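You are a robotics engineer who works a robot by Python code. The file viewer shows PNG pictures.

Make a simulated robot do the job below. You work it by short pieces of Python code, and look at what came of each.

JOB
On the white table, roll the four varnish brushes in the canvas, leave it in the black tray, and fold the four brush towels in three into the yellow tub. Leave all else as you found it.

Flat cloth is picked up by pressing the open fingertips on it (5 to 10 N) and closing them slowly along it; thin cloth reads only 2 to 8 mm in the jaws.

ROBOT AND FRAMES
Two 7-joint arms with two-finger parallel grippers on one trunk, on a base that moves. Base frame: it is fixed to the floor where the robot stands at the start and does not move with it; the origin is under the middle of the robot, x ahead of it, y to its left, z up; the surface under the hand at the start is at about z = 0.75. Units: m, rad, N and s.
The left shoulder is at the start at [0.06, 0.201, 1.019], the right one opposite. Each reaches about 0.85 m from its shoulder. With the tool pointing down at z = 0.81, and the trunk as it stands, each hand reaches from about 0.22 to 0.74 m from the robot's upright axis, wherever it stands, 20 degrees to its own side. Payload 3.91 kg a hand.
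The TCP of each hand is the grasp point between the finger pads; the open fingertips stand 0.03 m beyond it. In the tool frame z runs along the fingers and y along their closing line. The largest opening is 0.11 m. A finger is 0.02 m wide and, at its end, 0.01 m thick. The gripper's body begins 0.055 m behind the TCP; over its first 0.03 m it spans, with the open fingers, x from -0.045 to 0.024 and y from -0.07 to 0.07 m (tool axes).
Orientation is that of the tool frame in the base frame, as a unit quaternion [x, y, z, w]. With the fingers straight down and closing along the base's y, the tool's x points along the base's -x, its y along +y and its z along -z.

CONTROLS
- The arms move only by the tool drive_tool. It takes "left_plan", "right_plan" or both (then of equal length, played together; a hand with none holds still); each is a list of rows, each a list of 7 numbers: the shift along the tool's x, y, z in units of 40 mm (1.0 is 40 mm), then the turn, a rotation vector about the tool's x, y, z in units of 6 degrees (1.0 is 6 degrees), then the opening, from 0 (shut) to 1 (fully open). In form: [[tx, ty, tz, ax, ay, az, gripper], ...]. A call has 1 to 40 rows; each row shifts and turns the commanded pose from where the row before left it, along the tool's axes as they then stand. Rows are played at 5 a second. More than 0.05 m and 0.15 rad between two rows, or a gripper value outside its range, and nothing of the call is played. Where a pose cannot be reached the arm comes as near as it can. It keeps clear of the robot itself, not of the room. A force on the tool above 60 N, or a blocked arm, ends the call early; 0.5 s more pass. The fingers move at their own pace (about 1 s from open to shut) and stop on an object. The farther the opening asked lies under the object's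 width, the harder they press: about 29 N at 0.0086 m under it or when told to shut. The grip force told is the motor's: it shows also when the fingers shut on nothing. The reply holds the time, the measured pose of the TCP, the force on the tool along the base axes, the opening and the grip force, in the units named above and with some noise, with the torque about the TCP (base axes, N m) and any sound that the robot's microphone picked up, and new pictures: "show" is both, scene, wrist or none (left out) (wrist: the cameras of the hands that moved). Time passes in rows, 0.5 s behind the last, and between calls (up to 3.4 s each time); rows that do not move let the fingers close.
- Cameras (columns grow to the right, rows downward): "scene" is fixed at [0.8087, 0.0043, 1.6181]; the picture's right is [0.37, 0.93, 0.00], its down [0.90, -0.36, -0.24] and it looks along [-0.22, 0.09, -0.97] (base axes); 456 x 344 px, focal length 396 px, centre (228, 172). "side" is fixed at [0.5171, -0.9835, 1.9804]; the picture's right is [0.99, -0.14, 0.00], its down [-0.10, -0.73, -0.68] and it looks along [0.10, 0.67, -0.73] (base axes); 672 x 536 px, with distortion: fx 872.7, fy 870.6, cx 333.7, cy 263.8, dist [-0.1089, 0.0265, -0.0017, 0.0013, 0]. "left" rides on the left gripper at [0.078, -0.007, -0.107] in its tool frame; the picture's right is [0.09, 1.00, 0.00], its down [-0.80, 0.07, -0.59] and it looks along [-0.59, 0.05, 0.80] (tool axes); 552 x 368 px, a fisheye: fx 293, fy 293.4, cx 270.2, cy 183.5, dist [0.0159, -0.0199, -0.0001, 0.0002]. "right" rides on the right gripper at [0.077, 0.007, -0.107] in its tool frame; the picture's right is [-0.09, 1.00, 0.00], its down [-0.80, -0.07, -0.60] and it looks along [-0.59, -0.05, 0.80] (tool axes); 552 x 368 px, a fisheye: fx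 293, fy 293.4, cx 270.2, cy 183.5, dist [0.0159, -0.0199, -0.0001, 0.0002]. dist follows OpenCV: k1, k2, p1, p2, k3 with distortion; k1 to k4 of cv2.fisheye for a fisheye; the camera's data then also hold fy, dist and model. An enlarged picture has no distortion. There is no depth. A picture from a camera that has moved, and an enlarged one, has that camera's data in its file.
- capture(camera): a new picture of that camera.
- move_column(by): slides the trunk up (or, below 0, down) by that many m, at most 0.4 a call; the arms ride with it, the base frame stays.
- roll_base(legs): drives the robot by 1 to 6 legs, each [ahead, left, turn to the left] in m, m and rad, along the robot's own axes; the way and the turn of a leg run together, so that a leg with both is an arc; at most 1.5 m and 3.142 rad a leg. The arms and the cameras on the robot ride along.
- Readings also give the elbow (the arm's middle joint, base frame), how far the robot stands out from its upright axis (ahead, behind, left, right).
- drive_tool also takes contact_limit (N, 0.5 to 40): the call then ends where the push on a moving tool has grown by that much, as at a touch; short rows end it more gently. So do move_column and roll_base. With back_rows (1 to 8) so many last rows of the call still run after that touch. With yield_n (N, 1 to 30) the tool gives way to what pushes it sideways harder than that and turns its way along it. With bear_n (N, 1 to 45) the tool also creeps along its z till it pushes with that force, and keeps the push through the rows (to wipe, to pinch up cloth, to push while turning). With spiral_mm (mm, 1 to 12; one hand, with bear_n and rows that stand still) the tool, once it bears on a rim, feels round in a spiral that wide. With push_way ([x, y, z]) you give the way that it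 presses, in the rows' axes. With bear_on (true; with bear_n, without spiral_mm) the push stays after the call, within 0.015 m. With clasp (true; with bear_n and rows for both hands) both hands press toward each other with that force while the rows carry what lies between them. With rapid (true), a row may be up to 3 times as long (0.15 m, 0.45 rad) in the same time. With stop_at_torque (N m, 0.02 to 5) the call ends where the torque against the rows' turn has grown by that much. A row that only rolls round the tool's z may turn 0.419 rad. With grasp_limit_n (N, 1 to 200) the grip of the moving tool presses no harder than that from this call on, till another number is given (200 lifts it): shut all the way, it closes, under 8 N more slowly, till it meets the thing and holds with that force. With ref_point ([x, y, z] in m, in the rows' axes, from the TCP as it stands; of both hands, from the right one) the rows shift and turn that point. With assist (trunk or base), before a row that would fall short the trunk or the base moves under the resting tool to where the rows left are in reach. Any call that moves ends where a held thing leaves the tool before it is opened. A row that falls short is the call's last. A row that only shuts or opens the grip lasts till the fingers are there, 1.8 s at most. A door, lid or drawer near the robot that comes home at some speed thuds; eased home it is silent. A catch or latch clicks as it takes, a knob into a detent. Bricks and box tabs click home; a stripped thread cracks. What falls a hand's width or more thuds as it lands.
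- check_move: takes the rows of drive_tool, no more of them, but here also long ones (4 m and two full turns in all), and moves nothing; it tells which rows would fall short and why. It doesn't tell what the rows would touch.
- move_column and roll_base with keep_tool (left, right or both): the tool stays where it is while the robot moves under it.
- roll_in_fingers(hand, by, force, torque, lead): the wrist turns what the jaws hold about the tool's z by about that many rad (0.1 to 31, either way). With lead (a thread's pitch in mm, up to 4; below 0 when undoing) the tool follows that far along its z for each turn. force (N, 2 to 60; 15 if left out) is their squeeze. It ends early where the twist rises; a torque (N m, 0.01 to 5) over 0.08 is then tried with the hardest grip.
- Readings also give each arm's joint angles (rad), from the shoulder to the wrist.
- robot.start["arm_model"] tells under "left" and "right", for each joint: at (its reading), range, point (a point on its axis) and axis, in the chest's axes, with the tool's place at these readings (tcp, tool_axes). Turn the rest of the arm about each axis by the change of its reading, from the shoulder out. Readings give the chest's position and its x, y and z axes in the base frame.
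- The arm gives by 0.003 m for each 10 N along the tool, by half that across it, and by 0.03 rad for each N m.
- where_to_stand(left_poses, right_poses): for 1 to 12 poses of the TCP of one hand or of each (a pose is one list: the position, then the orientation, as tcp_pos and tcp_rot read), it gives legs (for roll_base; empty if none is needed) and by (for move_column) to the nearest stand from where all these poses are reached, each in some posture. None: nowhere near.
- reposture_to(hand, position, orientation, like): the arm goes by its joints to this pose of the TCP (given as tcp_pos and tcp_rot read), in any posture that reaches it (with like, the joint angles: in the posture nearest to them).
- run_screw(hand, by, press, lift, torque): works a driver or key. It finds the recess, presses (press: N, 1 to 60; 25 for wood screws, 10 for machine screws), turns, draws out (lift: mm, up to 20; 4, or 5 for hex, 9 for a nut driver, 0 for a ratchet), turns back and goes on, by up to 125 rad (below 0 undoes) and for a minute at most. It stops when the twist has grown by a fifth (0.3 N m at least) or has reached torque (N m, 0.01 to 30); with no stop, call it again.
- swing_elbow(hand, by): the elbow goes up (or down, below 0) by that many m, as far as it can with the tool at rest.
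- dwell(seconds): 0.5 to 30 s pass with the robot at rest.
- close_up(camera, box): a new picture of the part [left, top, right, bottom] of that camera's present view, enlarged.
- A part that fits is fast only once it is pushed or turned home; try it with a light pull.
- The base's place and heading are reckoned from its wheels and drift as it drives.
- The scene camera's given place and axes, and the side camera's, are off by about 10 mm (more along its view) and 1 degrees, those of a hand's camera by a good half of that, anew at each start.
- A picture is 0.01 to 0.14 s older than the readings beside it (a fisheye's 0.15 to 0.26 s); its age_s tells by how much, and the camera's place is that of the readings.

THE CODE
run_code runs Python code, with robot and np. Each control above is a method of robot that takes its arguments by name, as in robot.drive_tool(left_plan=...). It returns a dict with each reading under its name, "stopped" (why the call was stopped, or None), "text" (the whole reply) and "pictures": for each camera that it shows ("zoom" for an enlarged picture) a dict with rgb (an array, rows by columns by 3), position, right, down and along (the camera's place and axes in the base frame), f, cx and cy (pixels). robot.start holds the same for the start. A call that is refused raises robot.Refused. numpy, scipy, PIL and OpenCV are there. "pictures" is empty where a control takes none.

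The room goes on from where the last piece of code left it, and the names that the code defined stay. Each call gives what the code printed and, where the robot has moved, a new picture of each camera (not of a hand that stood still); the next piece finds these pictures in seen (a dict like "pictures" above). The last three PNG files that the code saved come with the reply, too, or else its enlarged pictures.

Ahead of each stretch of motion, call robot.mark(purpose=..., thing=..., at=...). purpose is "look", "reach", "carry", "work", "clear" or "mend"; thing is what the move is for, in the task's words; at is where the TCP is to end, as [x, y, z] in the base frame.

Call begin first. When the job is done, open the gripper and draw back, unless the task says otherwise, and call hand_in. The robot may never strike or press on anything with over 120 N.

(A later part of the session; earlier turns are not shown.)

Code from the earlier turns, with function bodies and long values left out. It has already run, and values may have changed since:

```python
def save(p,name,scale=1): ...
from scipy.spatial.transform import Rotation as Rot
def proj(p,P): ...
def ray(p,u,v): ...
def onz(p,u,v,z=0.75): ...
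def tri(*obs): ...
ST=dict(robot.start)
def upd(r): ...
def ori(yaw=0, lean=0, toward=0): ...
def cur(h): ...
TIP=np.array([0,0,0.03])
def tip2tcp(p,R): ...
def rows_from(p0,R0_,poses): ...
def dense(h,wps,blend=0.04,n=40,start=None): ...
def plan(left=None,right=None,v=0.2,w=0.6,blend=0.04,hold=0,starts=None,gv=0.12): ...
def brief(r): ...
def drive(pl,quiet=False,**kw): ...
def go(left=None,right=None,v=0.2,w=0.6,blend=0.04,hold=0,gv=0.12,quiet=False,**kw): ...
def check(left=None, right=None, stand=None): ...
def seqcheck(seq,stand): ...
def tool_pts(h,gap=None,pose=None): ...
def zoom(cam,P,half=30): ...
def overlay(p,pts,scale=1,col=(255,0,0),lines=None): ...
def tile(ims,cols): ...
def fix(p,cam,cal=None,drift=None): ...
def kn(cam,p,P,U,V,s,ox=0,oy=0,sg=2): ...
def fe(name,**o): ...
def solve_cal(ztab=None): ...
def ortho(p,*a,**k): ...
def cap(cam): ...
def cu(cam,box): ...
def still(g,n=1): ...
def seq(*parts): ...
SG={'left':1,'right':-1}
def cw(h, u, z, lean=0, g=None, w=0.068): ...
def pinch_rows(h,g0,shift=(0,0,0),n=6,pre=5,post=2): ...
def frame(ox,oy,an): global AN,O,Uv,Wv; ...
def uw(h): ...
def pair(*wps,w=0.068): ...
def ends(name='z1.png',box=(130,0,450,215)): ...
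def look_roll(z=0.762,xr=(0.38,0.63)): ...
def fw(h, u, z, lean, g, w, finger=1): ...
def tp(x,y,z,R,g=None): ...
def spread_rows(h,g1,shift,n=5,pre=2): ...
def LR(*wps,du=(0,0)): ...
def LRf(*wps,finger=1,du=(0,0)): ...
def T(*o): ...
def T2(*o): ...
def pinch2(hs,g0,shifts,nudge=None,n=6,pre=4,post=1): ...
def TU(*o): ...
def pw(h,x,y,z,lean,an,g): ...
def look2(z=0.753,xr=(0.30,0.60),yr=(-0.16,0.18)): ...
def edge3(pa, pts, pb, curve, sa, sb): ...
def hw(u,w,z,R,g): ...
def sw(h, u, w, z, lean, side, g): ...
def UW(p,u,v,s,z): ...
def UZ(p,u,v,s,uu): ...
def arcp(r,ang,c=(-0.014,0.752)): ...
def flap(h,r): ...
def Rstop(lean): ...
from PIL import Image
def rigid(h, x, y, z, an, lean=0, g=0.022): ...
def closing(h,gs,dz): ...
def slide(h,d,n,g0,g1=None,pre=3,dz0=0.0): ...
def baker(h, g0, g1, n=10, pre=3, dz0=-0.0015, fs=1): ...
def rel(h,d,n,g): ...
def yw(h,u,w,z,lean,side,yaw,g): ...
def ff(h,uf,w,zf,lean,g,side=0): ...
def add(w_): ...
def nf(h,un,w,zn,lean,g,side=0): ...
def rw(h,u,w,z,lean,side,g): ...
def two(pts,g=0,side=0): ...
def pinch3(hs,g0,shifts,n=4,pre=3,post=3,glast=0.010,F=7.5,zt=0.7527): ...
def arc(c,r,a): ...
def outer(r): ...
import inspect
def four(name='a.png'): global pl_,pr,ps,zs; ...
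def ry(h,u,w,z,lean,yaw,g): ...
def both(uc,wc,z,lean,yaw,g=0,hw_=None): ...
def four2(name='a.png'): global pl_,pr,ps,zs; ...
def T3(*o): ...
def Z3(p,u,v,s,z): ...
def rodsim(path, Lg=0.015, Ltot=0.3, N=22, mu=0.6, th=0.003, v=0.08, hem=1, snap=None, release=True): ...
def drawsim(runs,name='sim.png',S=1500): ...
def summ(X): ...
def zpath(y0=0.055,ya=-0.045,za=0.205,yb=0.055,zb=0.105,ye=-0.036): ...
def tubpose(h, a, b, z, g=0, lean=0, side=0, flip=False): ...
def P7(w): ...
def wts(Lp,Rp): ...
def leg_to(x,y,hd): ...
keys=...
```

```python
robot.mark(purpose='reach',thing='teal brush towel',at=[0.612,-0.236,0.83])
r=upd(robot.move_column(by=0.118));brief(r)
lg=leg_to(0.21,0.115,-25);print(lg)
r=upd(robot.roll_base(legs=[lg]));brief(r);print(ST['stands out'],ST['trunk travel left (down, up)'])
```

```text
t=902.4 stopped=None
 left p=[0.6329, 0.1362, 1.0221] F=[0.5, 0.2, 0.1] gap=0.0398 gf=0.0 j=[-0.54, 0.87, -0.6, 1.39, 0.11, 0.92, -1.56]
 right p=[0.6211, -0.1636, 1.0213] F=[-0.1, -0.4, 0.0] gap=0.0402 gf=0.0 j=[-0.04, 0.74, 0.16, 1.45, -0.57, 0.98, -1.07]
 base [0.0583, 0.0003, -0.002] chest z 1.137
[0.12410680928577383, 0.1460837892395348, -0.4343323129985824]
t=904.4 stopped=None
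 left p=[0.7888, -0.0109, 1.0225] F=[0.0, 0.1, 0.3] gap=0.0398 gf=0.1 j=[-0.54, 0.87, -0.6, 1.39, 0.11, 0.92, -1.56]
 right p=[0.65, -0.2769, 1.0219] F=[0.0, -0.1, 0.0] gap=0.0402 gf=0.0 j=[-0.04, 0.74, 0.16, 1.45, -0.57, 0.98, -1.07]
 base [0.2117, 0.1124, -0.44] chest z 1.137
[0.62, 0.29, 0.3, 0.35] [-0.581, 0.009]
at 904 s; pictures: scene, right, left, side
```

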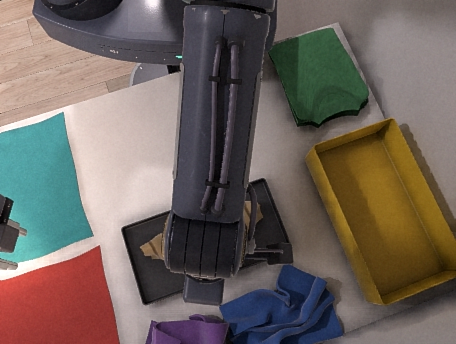

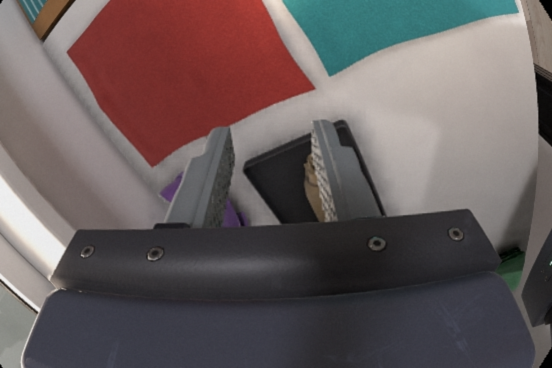

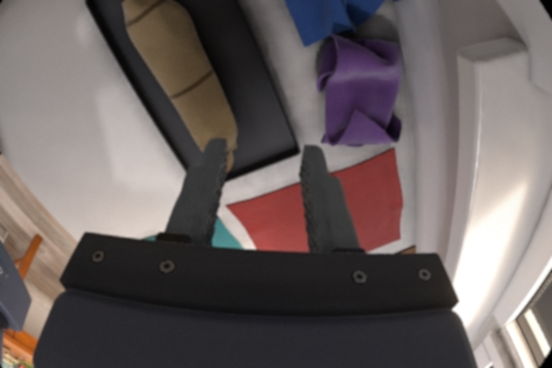

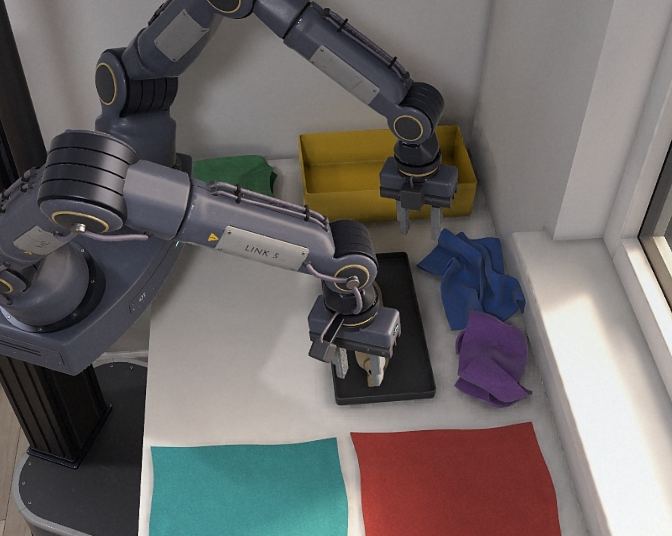

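```python
rc=cap('right');lc=cap('left');sd=cap('side')
tile([ortho(q,(0.28,1.02),(-0.56,0.0),z=0.752,res=0.001,grid=0.05) for q in(rc,lc,sd)],3).save('o1.png')
PUR1=cu('left',(290,10,430,160));save(PUR1,'a.png',1.6)
PUR2=cu('side',(440,295,545,415));save(PUR2,'b.png',1.4)
```

```text
at 904 s; pictures: o1.png, a.png, b.png
```

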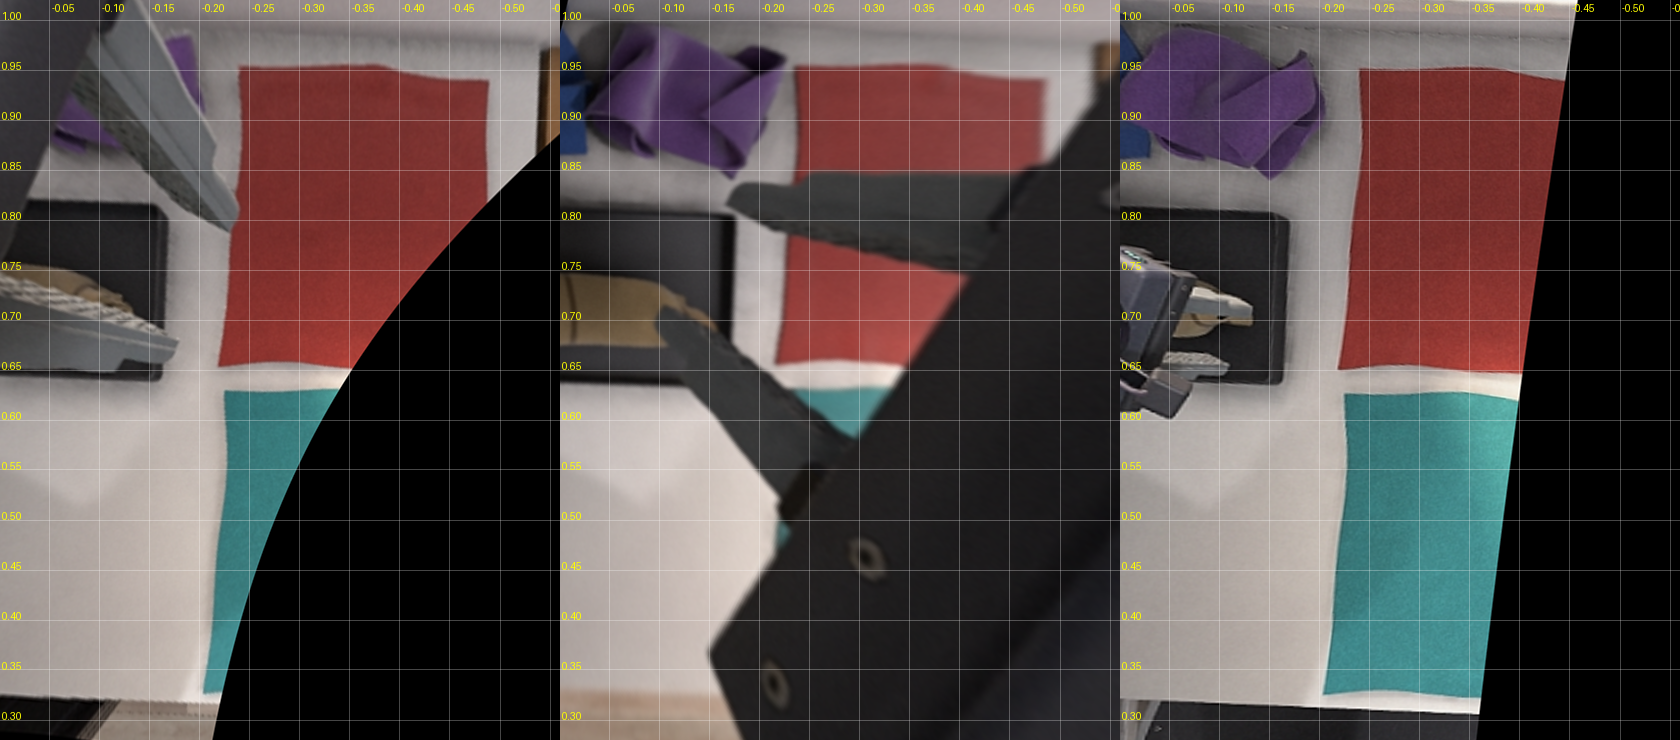

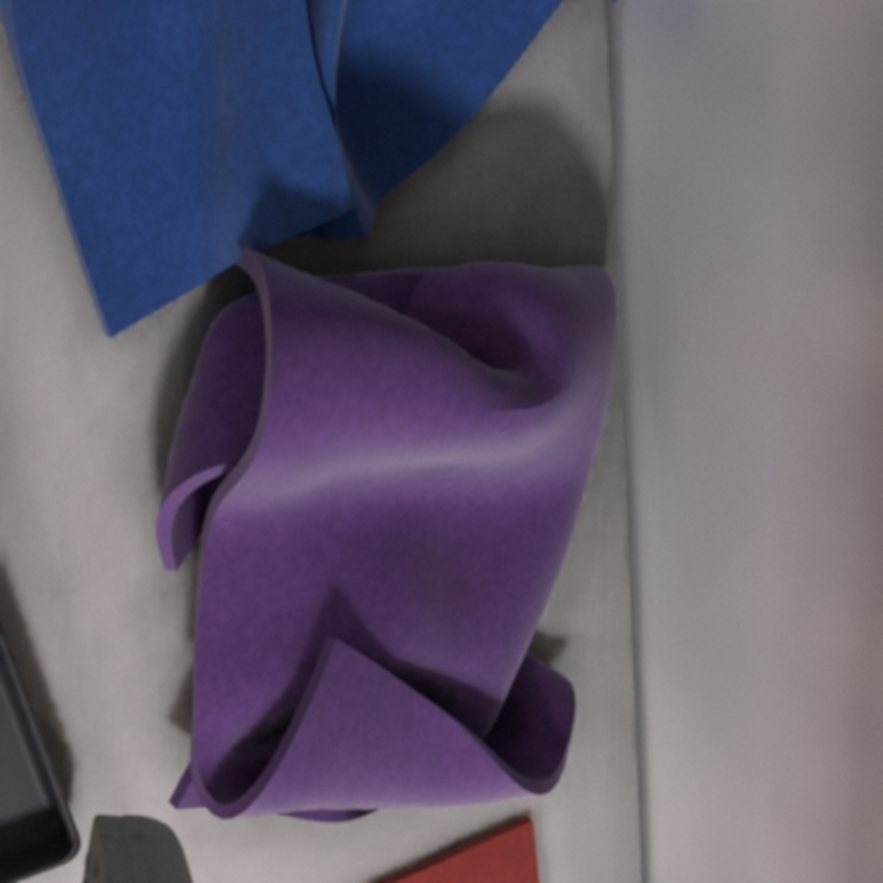

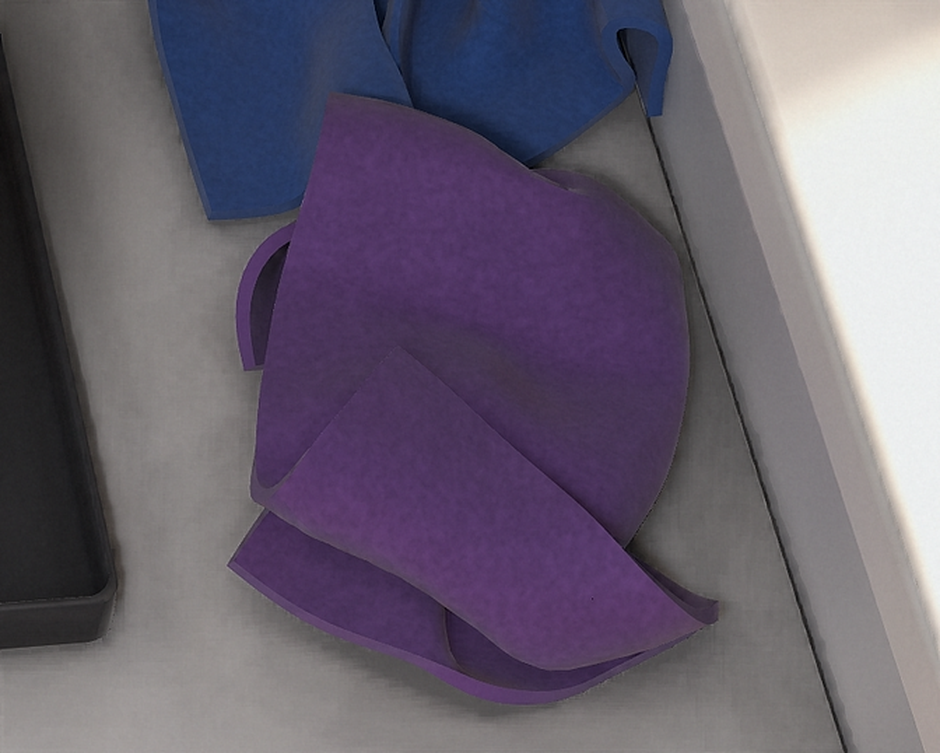

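```python
def hp(h,x,y,z,g,yaw=0,lean=0,side=0):
    # fingertips at x,y,z; jaws along the base direction yaw; lean>0: body toward that direction; side>0: body outward
    R=Rot.from_euler('z',yaw,degrees=True)*Rot.from_rotvec([0,np.radians(lean),0])*Rot.from_rotvec([np.radians(-SG[h]*side),0,0])*ori(-90*SG[h])
    return (tip2tcp([x,y,z],R),R,g)
def tip(h):
    p,R=cur(h);return np.round(p+R.apply(TIP),4)
def run(L=None,Rr=None,purpose=None,thing=None,dk={},**kw):
    pl=plan(L,Rr,**kw);n=len(next(iter(pl.values())))
    c=robot.check_move(**{k:v[:40] for k,v in pl.items()})['text']
    assert 'every row' in c,c
    if purpose: robot.mark(purpose=purpose,thing=thing,at=[float(x) for x in (L or Rr)[-1][0]])
    r=drive(pl,**dk);print('tips',tip('left'),tip('right'),'rows',n);return r
run([hp('left',0.66,-0.19,0.87,0.036,-6),hp('left',0.614,-0.234,0.795,0.036,0)],[hp('right',0.615,-0.43,0.87,0.036,-6),hp('right',0.606,-0.464,0.795,0.036,-3)],'reach','teal brush towel',v=[0.25,0.15],blend=0.04,hold=1)
def corners(c1,c2,r=0.05,z=0.754,res=0.0002,name='o1.png'):
    ims=[]
    for h,c in(('left',c1),('right',c2)):
        q=cu(h,(170,20,380,200));ims.append(ortho(q,(c[0]-r,c[0]+r),(c[1]-r,c[1]+r),z=z,res=res,grid=0.01))
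    tile(ims,2).save(name)
corners((0.62,-0.23),(0.61,-0.47),r=0.06)
```

```text
t=907.6 stopped=None
 left p=[0.6142, -0.2335, 0.8254] F=[0.3, 0.0, 0.6] gap=0.0368 gf=0.1 j=[-0.82, 1.56, -0.55, 0.99, 0.38, 0.9, -0.67]
 right p=[0.6062, -0.4636, 0.8255] F=[0.1, -0.1, 0.2] gap=0.0372 gf=0.0 j=[0.41, 1.18, 0.2, 1.01, -0.65, 0.94, -1.91]
 base [0.2117, 0.1125, -0.44] chest z 1.137
 left joints allow a turn about the tool's z of: [2.793, -3.84] | right joints allow a turn about the tool's z of: [5.585, -1.222]
tips [ 0.614  -0.2335  0.7954] [ 0.6062 -0.4636  0.7955] rows 11
at 908 s; pictures: scene, right, left, side, o1.png
```

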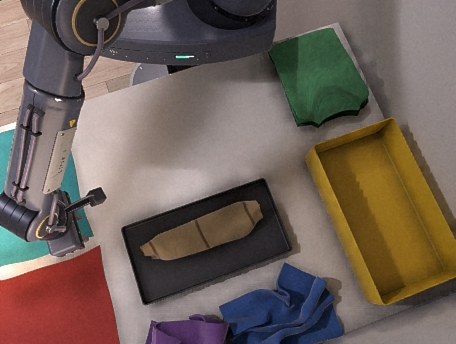

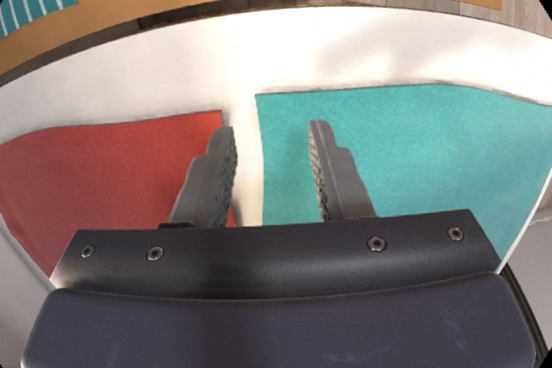

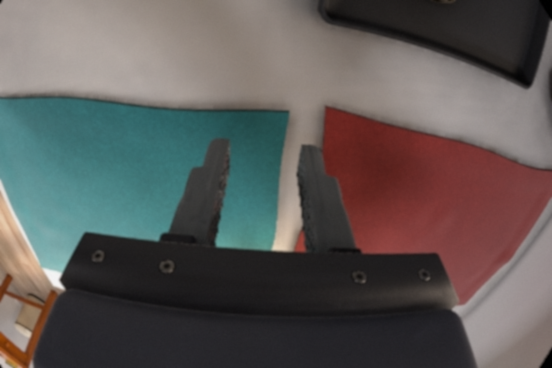

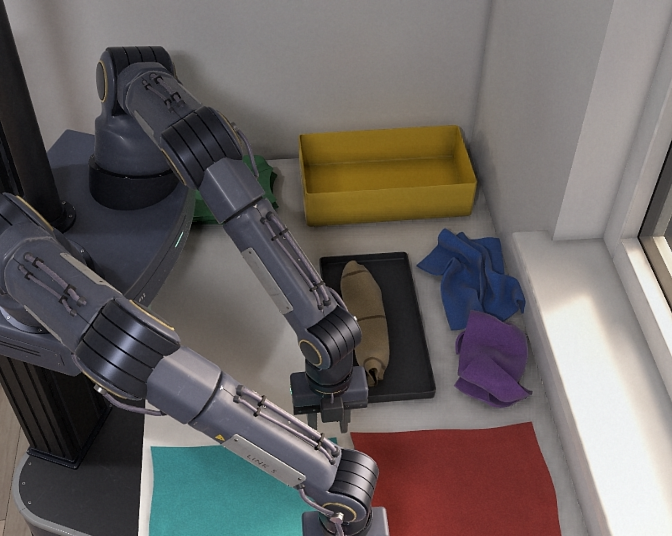

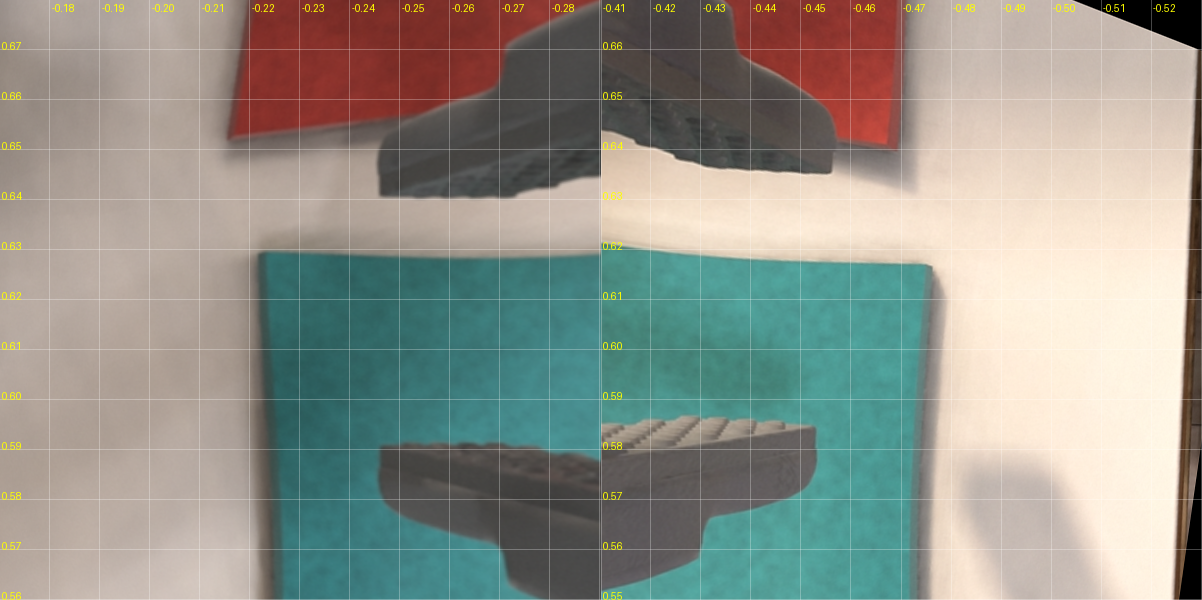

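```python
run([hp('left',0.6138,-0.2335,0.758,0.036,-1,4)],[hp('right',0.6022,-0.4645,0.758,0.036,-3,4)],'reach','teal brush towel',v=0.07,hold=0,dk=dict(quiet=True))
robot.mark(purpose='work',thing='teal brush towel',at=[0.596,-0.233,0.782])
ok=pinch3(['left','right'],0.036,{'left':[-0.016,0,0],'right':[-0.016,0.001,0]},n=4,pre=3,post=3,glast=0.014,F=7,zt=0.754);print(ok,tip('left'),tip('right'))
ends('z1.png',(170,40,380,220))
```

```text
tips [ 0.6145 -0.234   0.7573] [ 0.601  -0.4648  0.7576] rows 4
left [ 0.1299 -0.2321  0.7529] gap 0.0056 gf 4.8 F [2.0, -0.4, 5.9]
right [ 0.1173 -0.4611  0.7529] gap 0.0054 gf 7.2 F [2.0, 0.6, 6.3]
False [ 0.5999 -0.2351  0.7529] [ 0.5873 -0.4641  0.7529]
at 911 s; pictures: scene, right, left, side, z1.png
```

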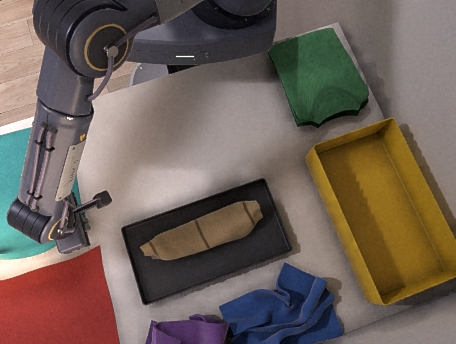

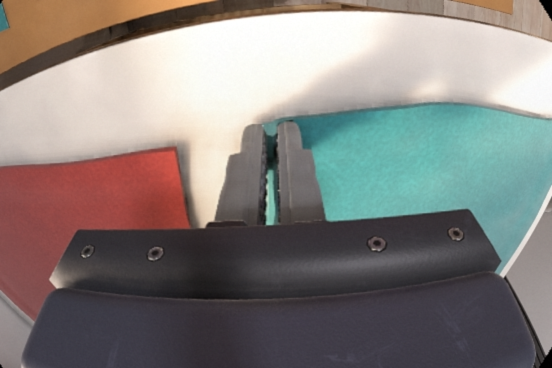

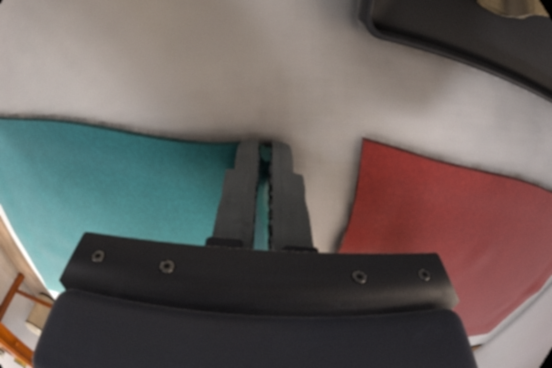

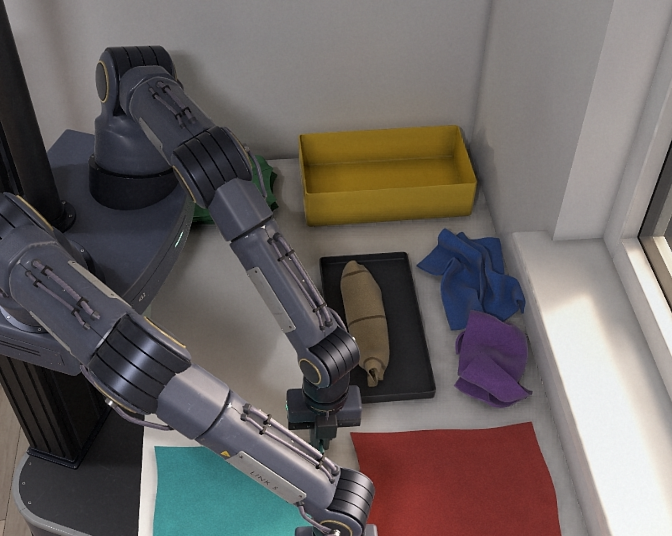

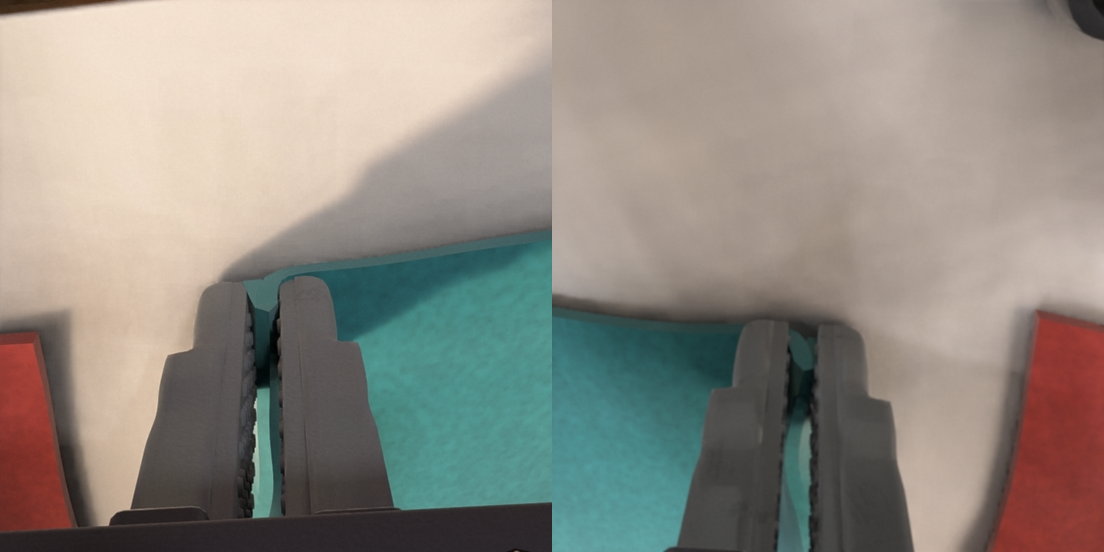

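```python
pl={h+'_plan':rel(h,[0,0,0.003],1,0)+still(0,3) for h in('left','right')}
drive(pl);print(tip('left'),tip('right'))
ends('z1.png',(210,80,330,190))
```

```text
t=912.1 stopped=None
 left p=[0.6, -0.2347, 0.7833] F=[1.2, -0.3, 2.5] gap=0.0056 gf=5.3 j=[-0.77, 1.64, -0.49, 0.93, 0.38, 0.88, -0.69]
 right p=[0.5875, -0.4638, 0.7835] F=[0.1, -0.4, 1.4] gap=0.0042 gf=28.6 j=[0.42, 1.26, 0.16, 0.97, -0.67, 0.94, -1.91]
 base [0.2117, 0.1125, -0.44] chest z 1.137
 left joints allow a turn about the tool's z of: [2.793, -3.84] | right joints allow a turn about the tool's z of: [5.585, -1.222]
[ 0.5982 -0.2346  0.7534] [ 0.5855 -0.4636  0.7536]
at 912 s; pictures: scene, side, z1.png
```

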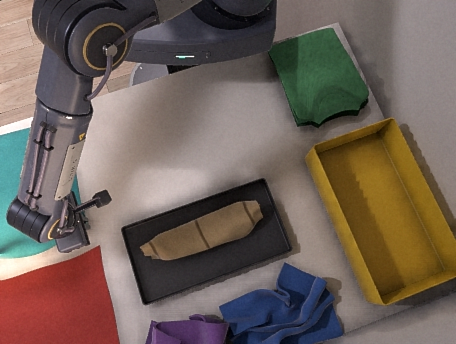

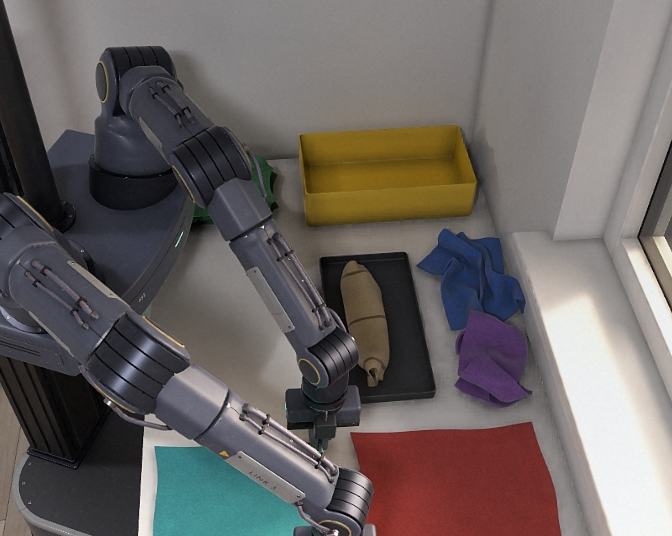

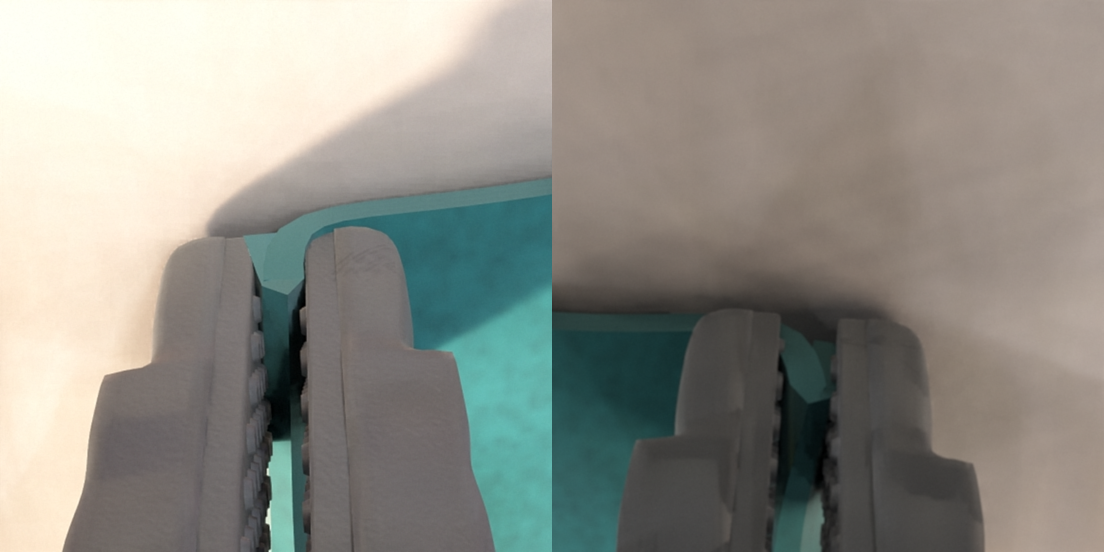

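```python
drive(dict(left_plan=rel('left',[0,0,0.001],1,0)+still(0,3)),grasp_limit_n=24)
```

```text
t=913.0 stopped=None
 left p=[0.5998, -0.2346, 0.7838] F=[-0.1, -0.3, 1.5] gap=0.0042 gf=25.8 j=[-0.77, 1.64, -0.49, 0.93, 0.38, 0.89, -0.69]
 right p=[0.5876, -0.4637, 0.7835] F=[0.0, -0.6, 1.3] gap=0.0042 gf=29.1 j=[0.42, 1.26, 0.16, 0.97, -0.67, 0.94, -1.91]
 base [0.2117, 0.1125, -0.44] chest z 1.137
 left joints allow a turn about the tool's z of: [2.793, -4.014]
at 913 s; pictures: scene, side
```

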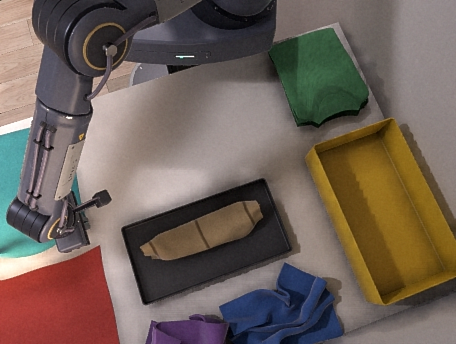

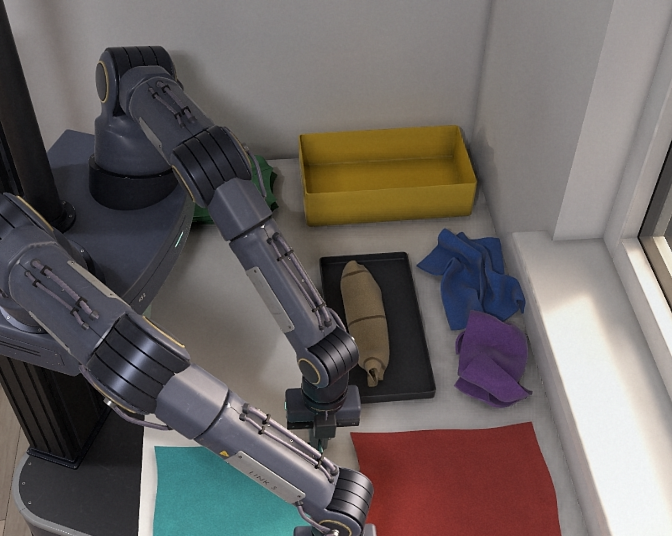

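```python
HT=38.0
def atstand(w,hd):
    # pose that becomes w once the base has turned on the spot to heading hd
    bx,by,h=ST['robot x, y, heading'];Z=Rot.from_euler('z',h-np.radians(hd));c=np.array([bx,by,0])
    return (Z.apply(w[0]-c)+c,Z*w[1],w[2])
SEP=0.231
def tubpair(a,b,z,lean=0,g=0,side=12,sep=None):
    s=(sep or SEP)/2
    return tubpose('left',a-s,b,z,g,lean,0),tubpose('right',a+s,b,z,g,lean,side)
cL,cR=[atstand(w,HT) for w in tubpair(-0.095,-0.04,1.125,0)]
print(cL[0],cR[0])
def pr2(x,y,z,yaw,lean=0,sep=None,g=0,sideR=0):
    s=(sep or SEP)/2;a=np.radians(yaw)
    return hp('left',x-np.sin(a)*s,y+np.cos(a)*s,z,g,yaw,lean),hp('right',x+np.sin(a)*s,y-np.cos(a)*s,z,g,yaw,lean,-sideR)
W=[pr2(0.585,-0.349,0.80,-3,4,0.230),pr2(0.55,-0.345,0.92,0,2),pr2(0.555,-0.325,1.04,10,0,sideR=5),(cL,cR)]
run([w[0] for w in W],[w[1] for w in W],'carry','teal brush towel',v=[0.08,0.16,0.12,0.12],w=0.4,blend=0.04,hold=3)
print(ST['left_mean force'],ST['right_mean force'],np.linalg.norm(tip('left')-tip('right')))
```

```text
[ 0.5787 -0.1328  1.155 ] [ 0.6747 -0.336   1.1543]
t=917.9 stopped=None
 left p=[0.5803, -0.131, 1.1547] F=[0.6, -0.2, 0.0] gap=0.0040 gf=25.7 j=[-1.17, 0.82, -0.81, 1.35, 0.26, 1.34, -0.27]
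 right p=[0.6746, -0.3347, 1.1534] F=[-0.3, 0.2, -0.2] gap=0.0042 gf=29.3 j=[-0.01, 0.71, 0.34, 1.08, -0.74, 1.39, -2.07]
 base [0.2117, 0.1125, -0.44] chest z 1.137
 left joints allow a turn about the tool's z of: [3.142, -3.84] | right joints allow a turn about the tool's z of: [5.585, -1.047]
tips [ 0.5802 -0.1311  1.1247] [ 0.6773 -0.3403  1.124 ] rows 23
[0.48, -0.33, 0.11] [-0.32, 0.1, -0.18] 0.23063724764226612
at 918 s; pictures: scene, right, left, side
```

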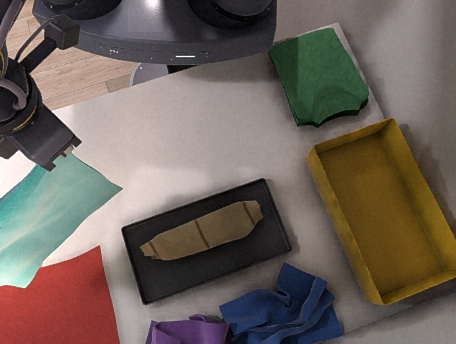

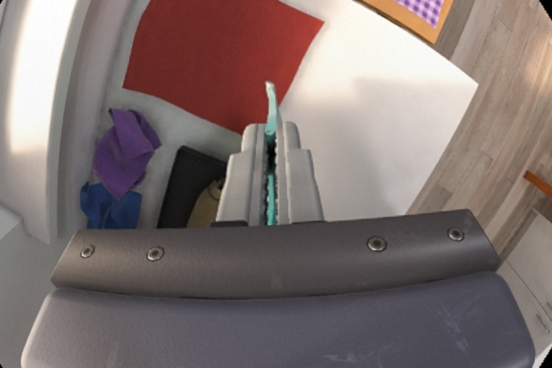

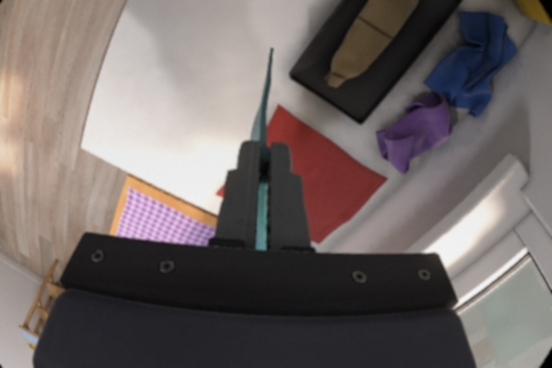

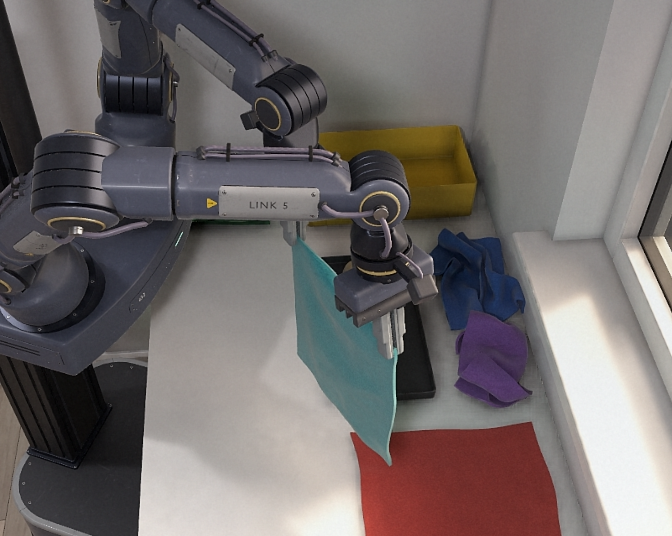

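```python
S=cap('side');C=cap('scene');Lc=cap('left');Rc=cap('right')
print('LB',T3((S,297,355,1),(C,122,188,1),(Lc,272,47,1)))
print('RB',T3((S,390,464,1),(C,24,288,1),(Rc,270,82,1)))
def swept(p,hd):
    bx,by,h=ST['robot x, y, heading'];c=np.array([bx,by,0]);return np.round(Rot.from_euler('z',np.radians(hd)-h).apply(np.array(p)-c)+c,3)
for k in('left_elbow','right_elbow'): print(k,ST[k],swept(ST[k],HT))
p,R=cur('right');cam=p+R.apply([0.105,0,-0.125]);print('cam r',np.hypot(cam[0]-0.2117,cam[1]-0.1125),swept(cam,HT))
p,R=cur('left');cam=p+R.apply([0.105,0,-0.125]);print('cam l',swept(cam,HT))
save(cu('side',(270,200,440,480)),'a.png',1.5)
```

```text
LB (array([ 0.5776, -0.1193,  0.8464]), [0.6, 0.4, 0.8])
RB (array([ 0.6903, -0.343 ,  0.8526]), [0.9, 1.1, 1.0])
left_elbow [0.381, 0.103, 1.431] [0.296 0.259 1.431]
right_elbow [0.344, -0.269, 1.378] [0.612 0.059 1.378]
cam r 0.716153313732597 [0.896 0.322 1.297]
cam l [0.49  0.335 1.279]
at 919 s; pictures: a.png
```

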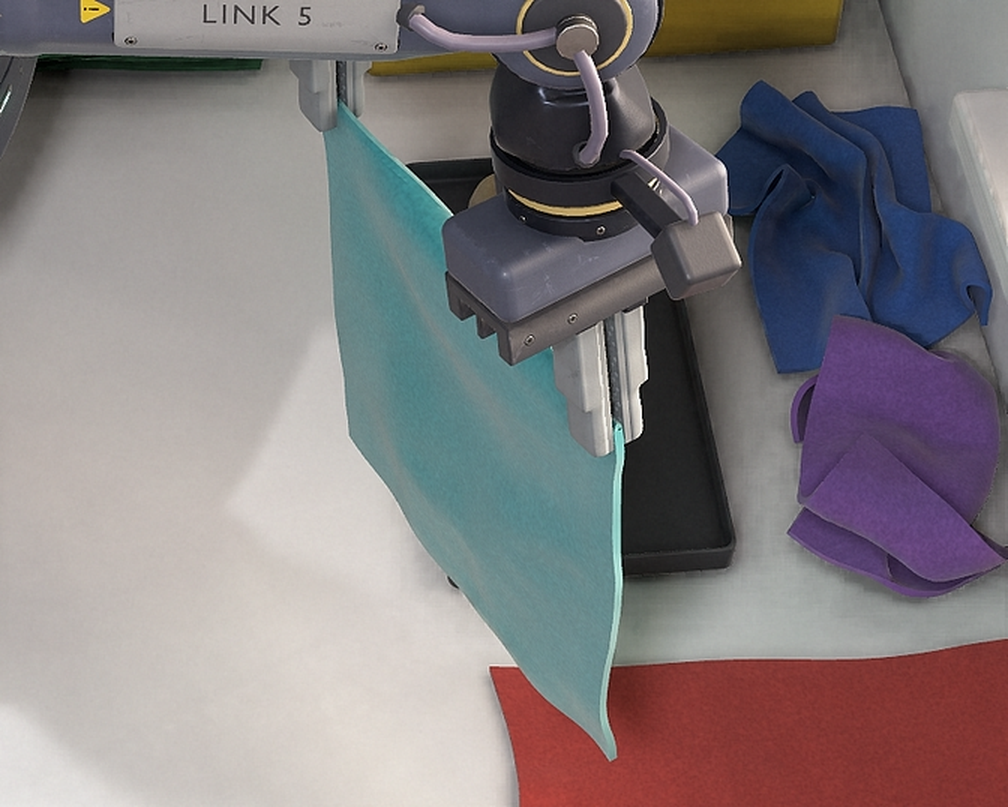

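```python
A=cu('side',(270,200,440,480));B=cu('scene',(0,130,150,310));save(B,'b.png',2.4)
# intersect the lower edge with the towel's vertical plane
def onplane(p,u,v,s,P0,n):
    o,d=ray(p,u/s,v/s);t=((P0-o)@n)/(d@n);return np.round(o+t*d,4)
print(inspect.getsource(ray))
P0=np.array([0.5776,-0.1193,0.85]);d=np.array([0.6903,-0.343,0.85])-P0;n=np.cross(d,[0,0,1]);n/=np.linalg.norm(n)
for u,v in[(350,441),(395,495),(430,550),(470,600),(510,660),(560,705),(612,760)]: print(onplane(A,u,v,1.5,P0,n))
```

```text
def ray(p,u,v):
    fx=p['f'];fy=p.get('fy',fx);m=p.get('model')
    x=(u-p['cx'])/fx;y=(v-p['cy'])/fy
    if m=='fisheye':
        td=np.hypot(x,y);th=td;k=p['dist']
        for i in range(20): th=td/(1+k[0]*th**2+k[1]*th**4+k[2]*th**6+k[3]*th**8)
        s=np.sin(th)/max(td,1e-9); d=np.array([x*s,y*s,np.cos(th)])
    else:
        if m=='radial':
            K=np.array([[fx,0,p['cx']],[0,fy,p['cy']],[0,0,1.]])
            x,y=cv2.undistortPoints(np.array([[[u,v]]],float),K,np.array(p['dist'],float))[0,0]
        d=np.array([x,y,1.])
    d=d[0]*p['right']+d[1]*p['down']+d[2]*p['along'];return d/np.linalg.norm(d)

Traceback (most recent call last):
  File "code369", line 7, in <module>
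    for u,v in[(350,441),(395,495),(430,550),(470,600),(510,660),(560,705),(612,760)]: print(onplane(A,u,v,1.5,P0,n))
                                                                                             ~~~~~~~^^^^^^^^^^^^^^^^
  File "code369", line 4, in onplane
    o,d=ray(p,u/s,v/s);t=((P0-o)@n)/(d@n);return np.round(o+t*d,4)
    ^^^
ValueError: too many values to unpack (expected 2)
at 919 s; pictures: b.png
```

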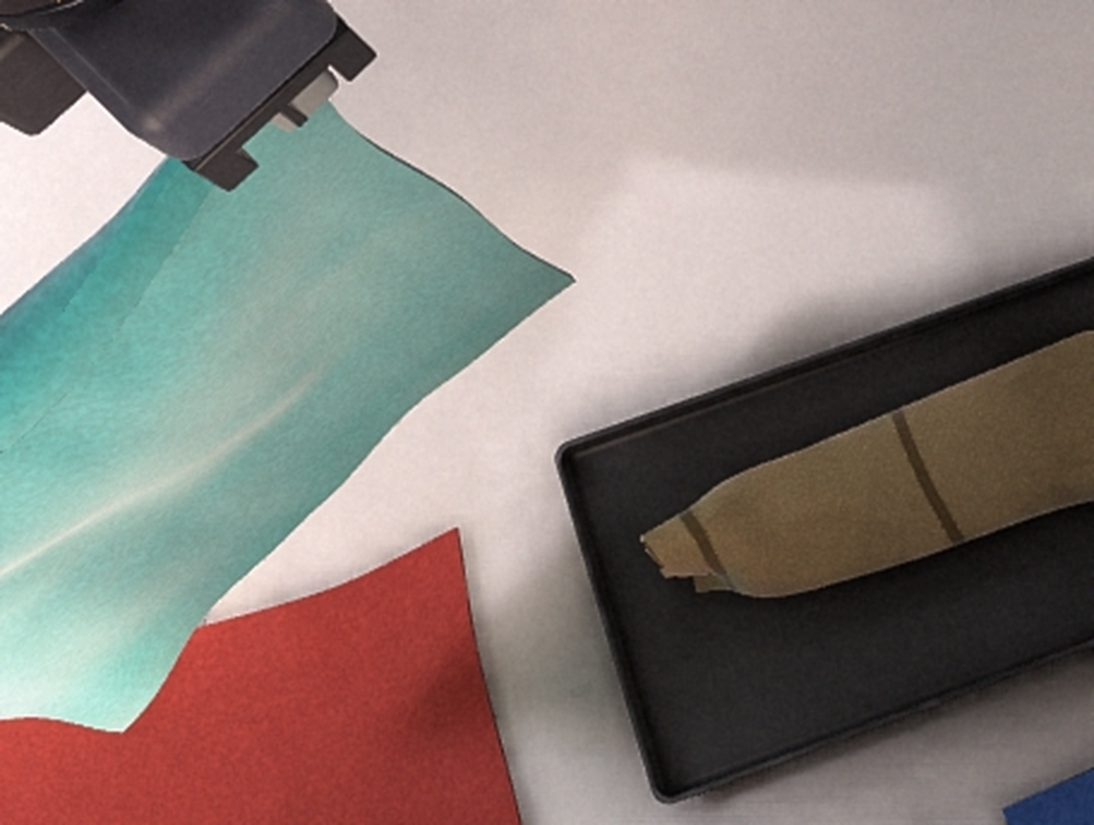

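```python
def edgeX(pa,pts,pb,curve,sa,sb):
    cv=np.array(curve,float);t=np.linspace(0,len(cv)-1,300);C=np.stack([np.interp(t,np.arange(len(cv)),cv[:,i]) for i in range(2)],1);out=[]
    for u,v in pts:
        best=min((tri((pa,u/sa,v/sa),(pb,c[0]/sb,c[1]/sb)) for c in C),key=lambda r:sum(r[1]));out.append(best[0]);print(np.round(best[0],4),best[1])
    return np.array(out)
E=edgeX(A,[(350,441),(395,495),(430,550),(470,600),(510,660),(560,705),(612,760)],B,[(574,281),(490,350),(410,412),(330,497),(220,597),(165,680),(124,731)],1.5,2.4)
print(((E-P0)@n).round(4))
```

```text
[ 0.5843 -0.1154  0.8421] [0.6, 0.5]
[ 0.604  -0.1616  0.8497] [0.1, 0.1]
[ 0.6186 -0.2016  0.8507] [0.2, 0.1]
[ 0.6357 -0.2351  0.8487] [0.0, 0.0]
[ 0.6515 -0.2738  0.8466] [0.0, 0.0]
[ 0.6727 -0.3062  0.8499] [0.0, 0.0]
[ 0.6942 -0.339   0.8456] [0.1, 0.0]
[-0.0078 -0.0046  0.0004  0.0003  0.0035 -0.0008 -0.0053]
at 919 s; pictures: none, as the robot has not moved
```

```python
robot.mark(purpose='carry',thing='teal brush towel',at=[0.597,0.33,1.155])
r=upd(robot.roll_base(legs=[[0,0,float(np.radians(HT)-ST['robot x, y, heading'][2])]]));brief(r);print(tip('left'),tip('right'),ST['left_elbow'],ST['right_elbow'],ST['stands out'])
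def tubview(name='o1.png',z=0.833,cams=('scene','side','left','right'),res=0.0007):
    ps=[]
    for c in cams:
        ps.append(cu('scene',[280,100,456,320]) if c=='scene' else cu('side',[280,90,500,260]) if c=='side' else cap(c))
    tile([ortho(q,(0.60,1.02),(0.22,0.50),z=z,res=res,grid=0.02) for q in ps],len(ps)).save(name)
tubview()
```

```text
t=922.4 stopped=None
 left p=[0.5956, 0.3262, 1.1547] F=[0.4, 0.1, 0.1] gap=0.0040 gf=26.0 j=[-1.17, 0.82, -0.81, 1.35, 0.26, 1.34, -0.27]
 right p=[0.8196, 0.3167, 1.1533] F=[-0.1, -0.4, -0.2] gap=0.0040 gf=28.6 j=[-0.02, 0.71, 0.34, 1.08, -0.74, 1.4, -2.07]
 base [0.2083, 0.108, 0.653] chest z 1.137
[0.5957 0.326  1.1247] [0.8259 0.3163 1.124 ] [0.296, 0.257, 1.431] [0.609, 0.054, 1.379] [0.67, 0.29, 0.29, 0.36]
at 923 s; pictures: scene, right, left, side, o1.png
```

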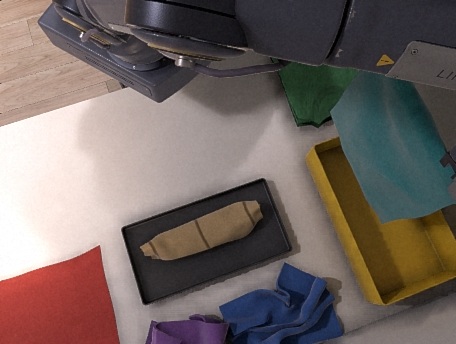

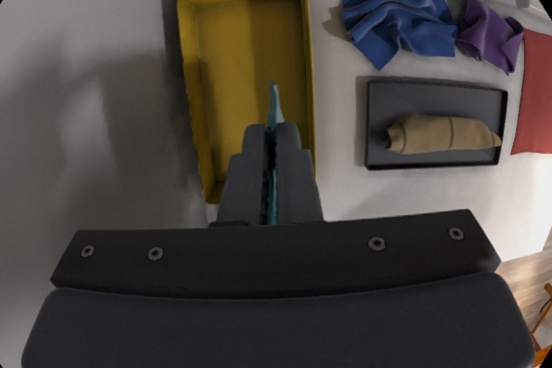

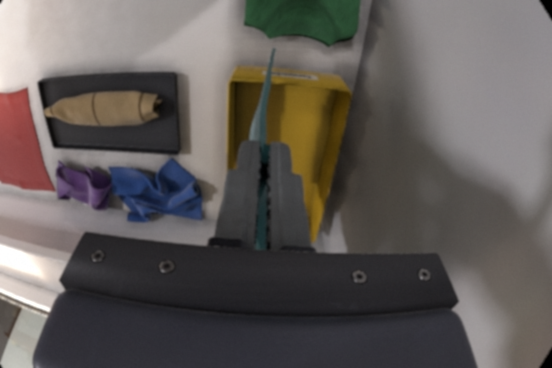

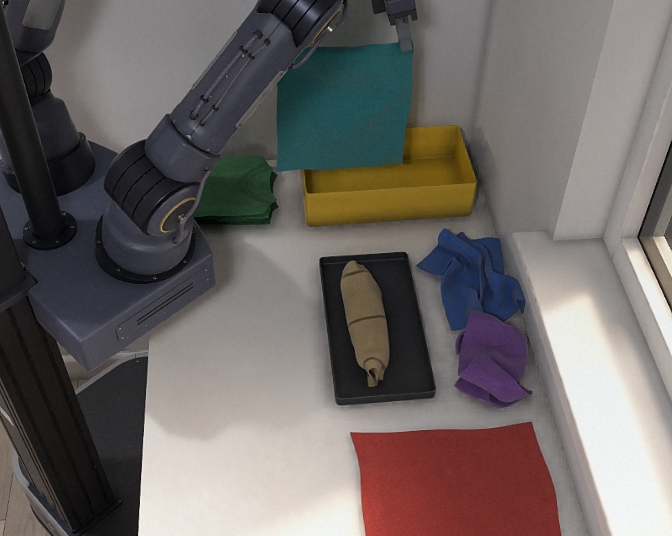

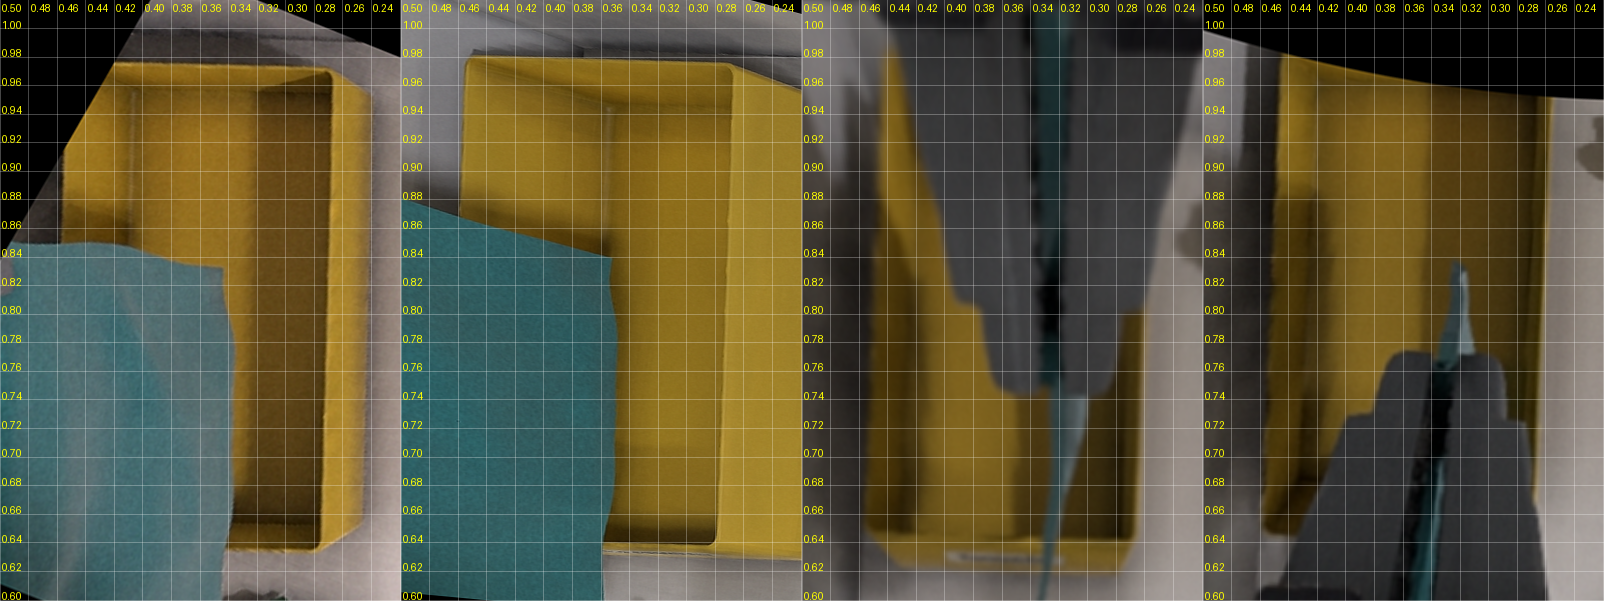

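```python
Lz=cu('left',(205,35,375,135));Rz=cu('right',(160,0,340,215));Rz2=cu('right',(350,60,530,190));Lz2=cu('left',(20,50,200,170))
tile([Image.fromarray(q['rgb']).resize((828,828),Image.LANCZOS) for q in(Lz,Lz2)],2).save('a.png')
tile([Image.fromarray(q['rgb']).resize((828,828),Image.LANCZOS) for q in(Rz,Rz2)],2).save('b.png')
```

```text
at 926 s; pictures: a.png, b.png
```

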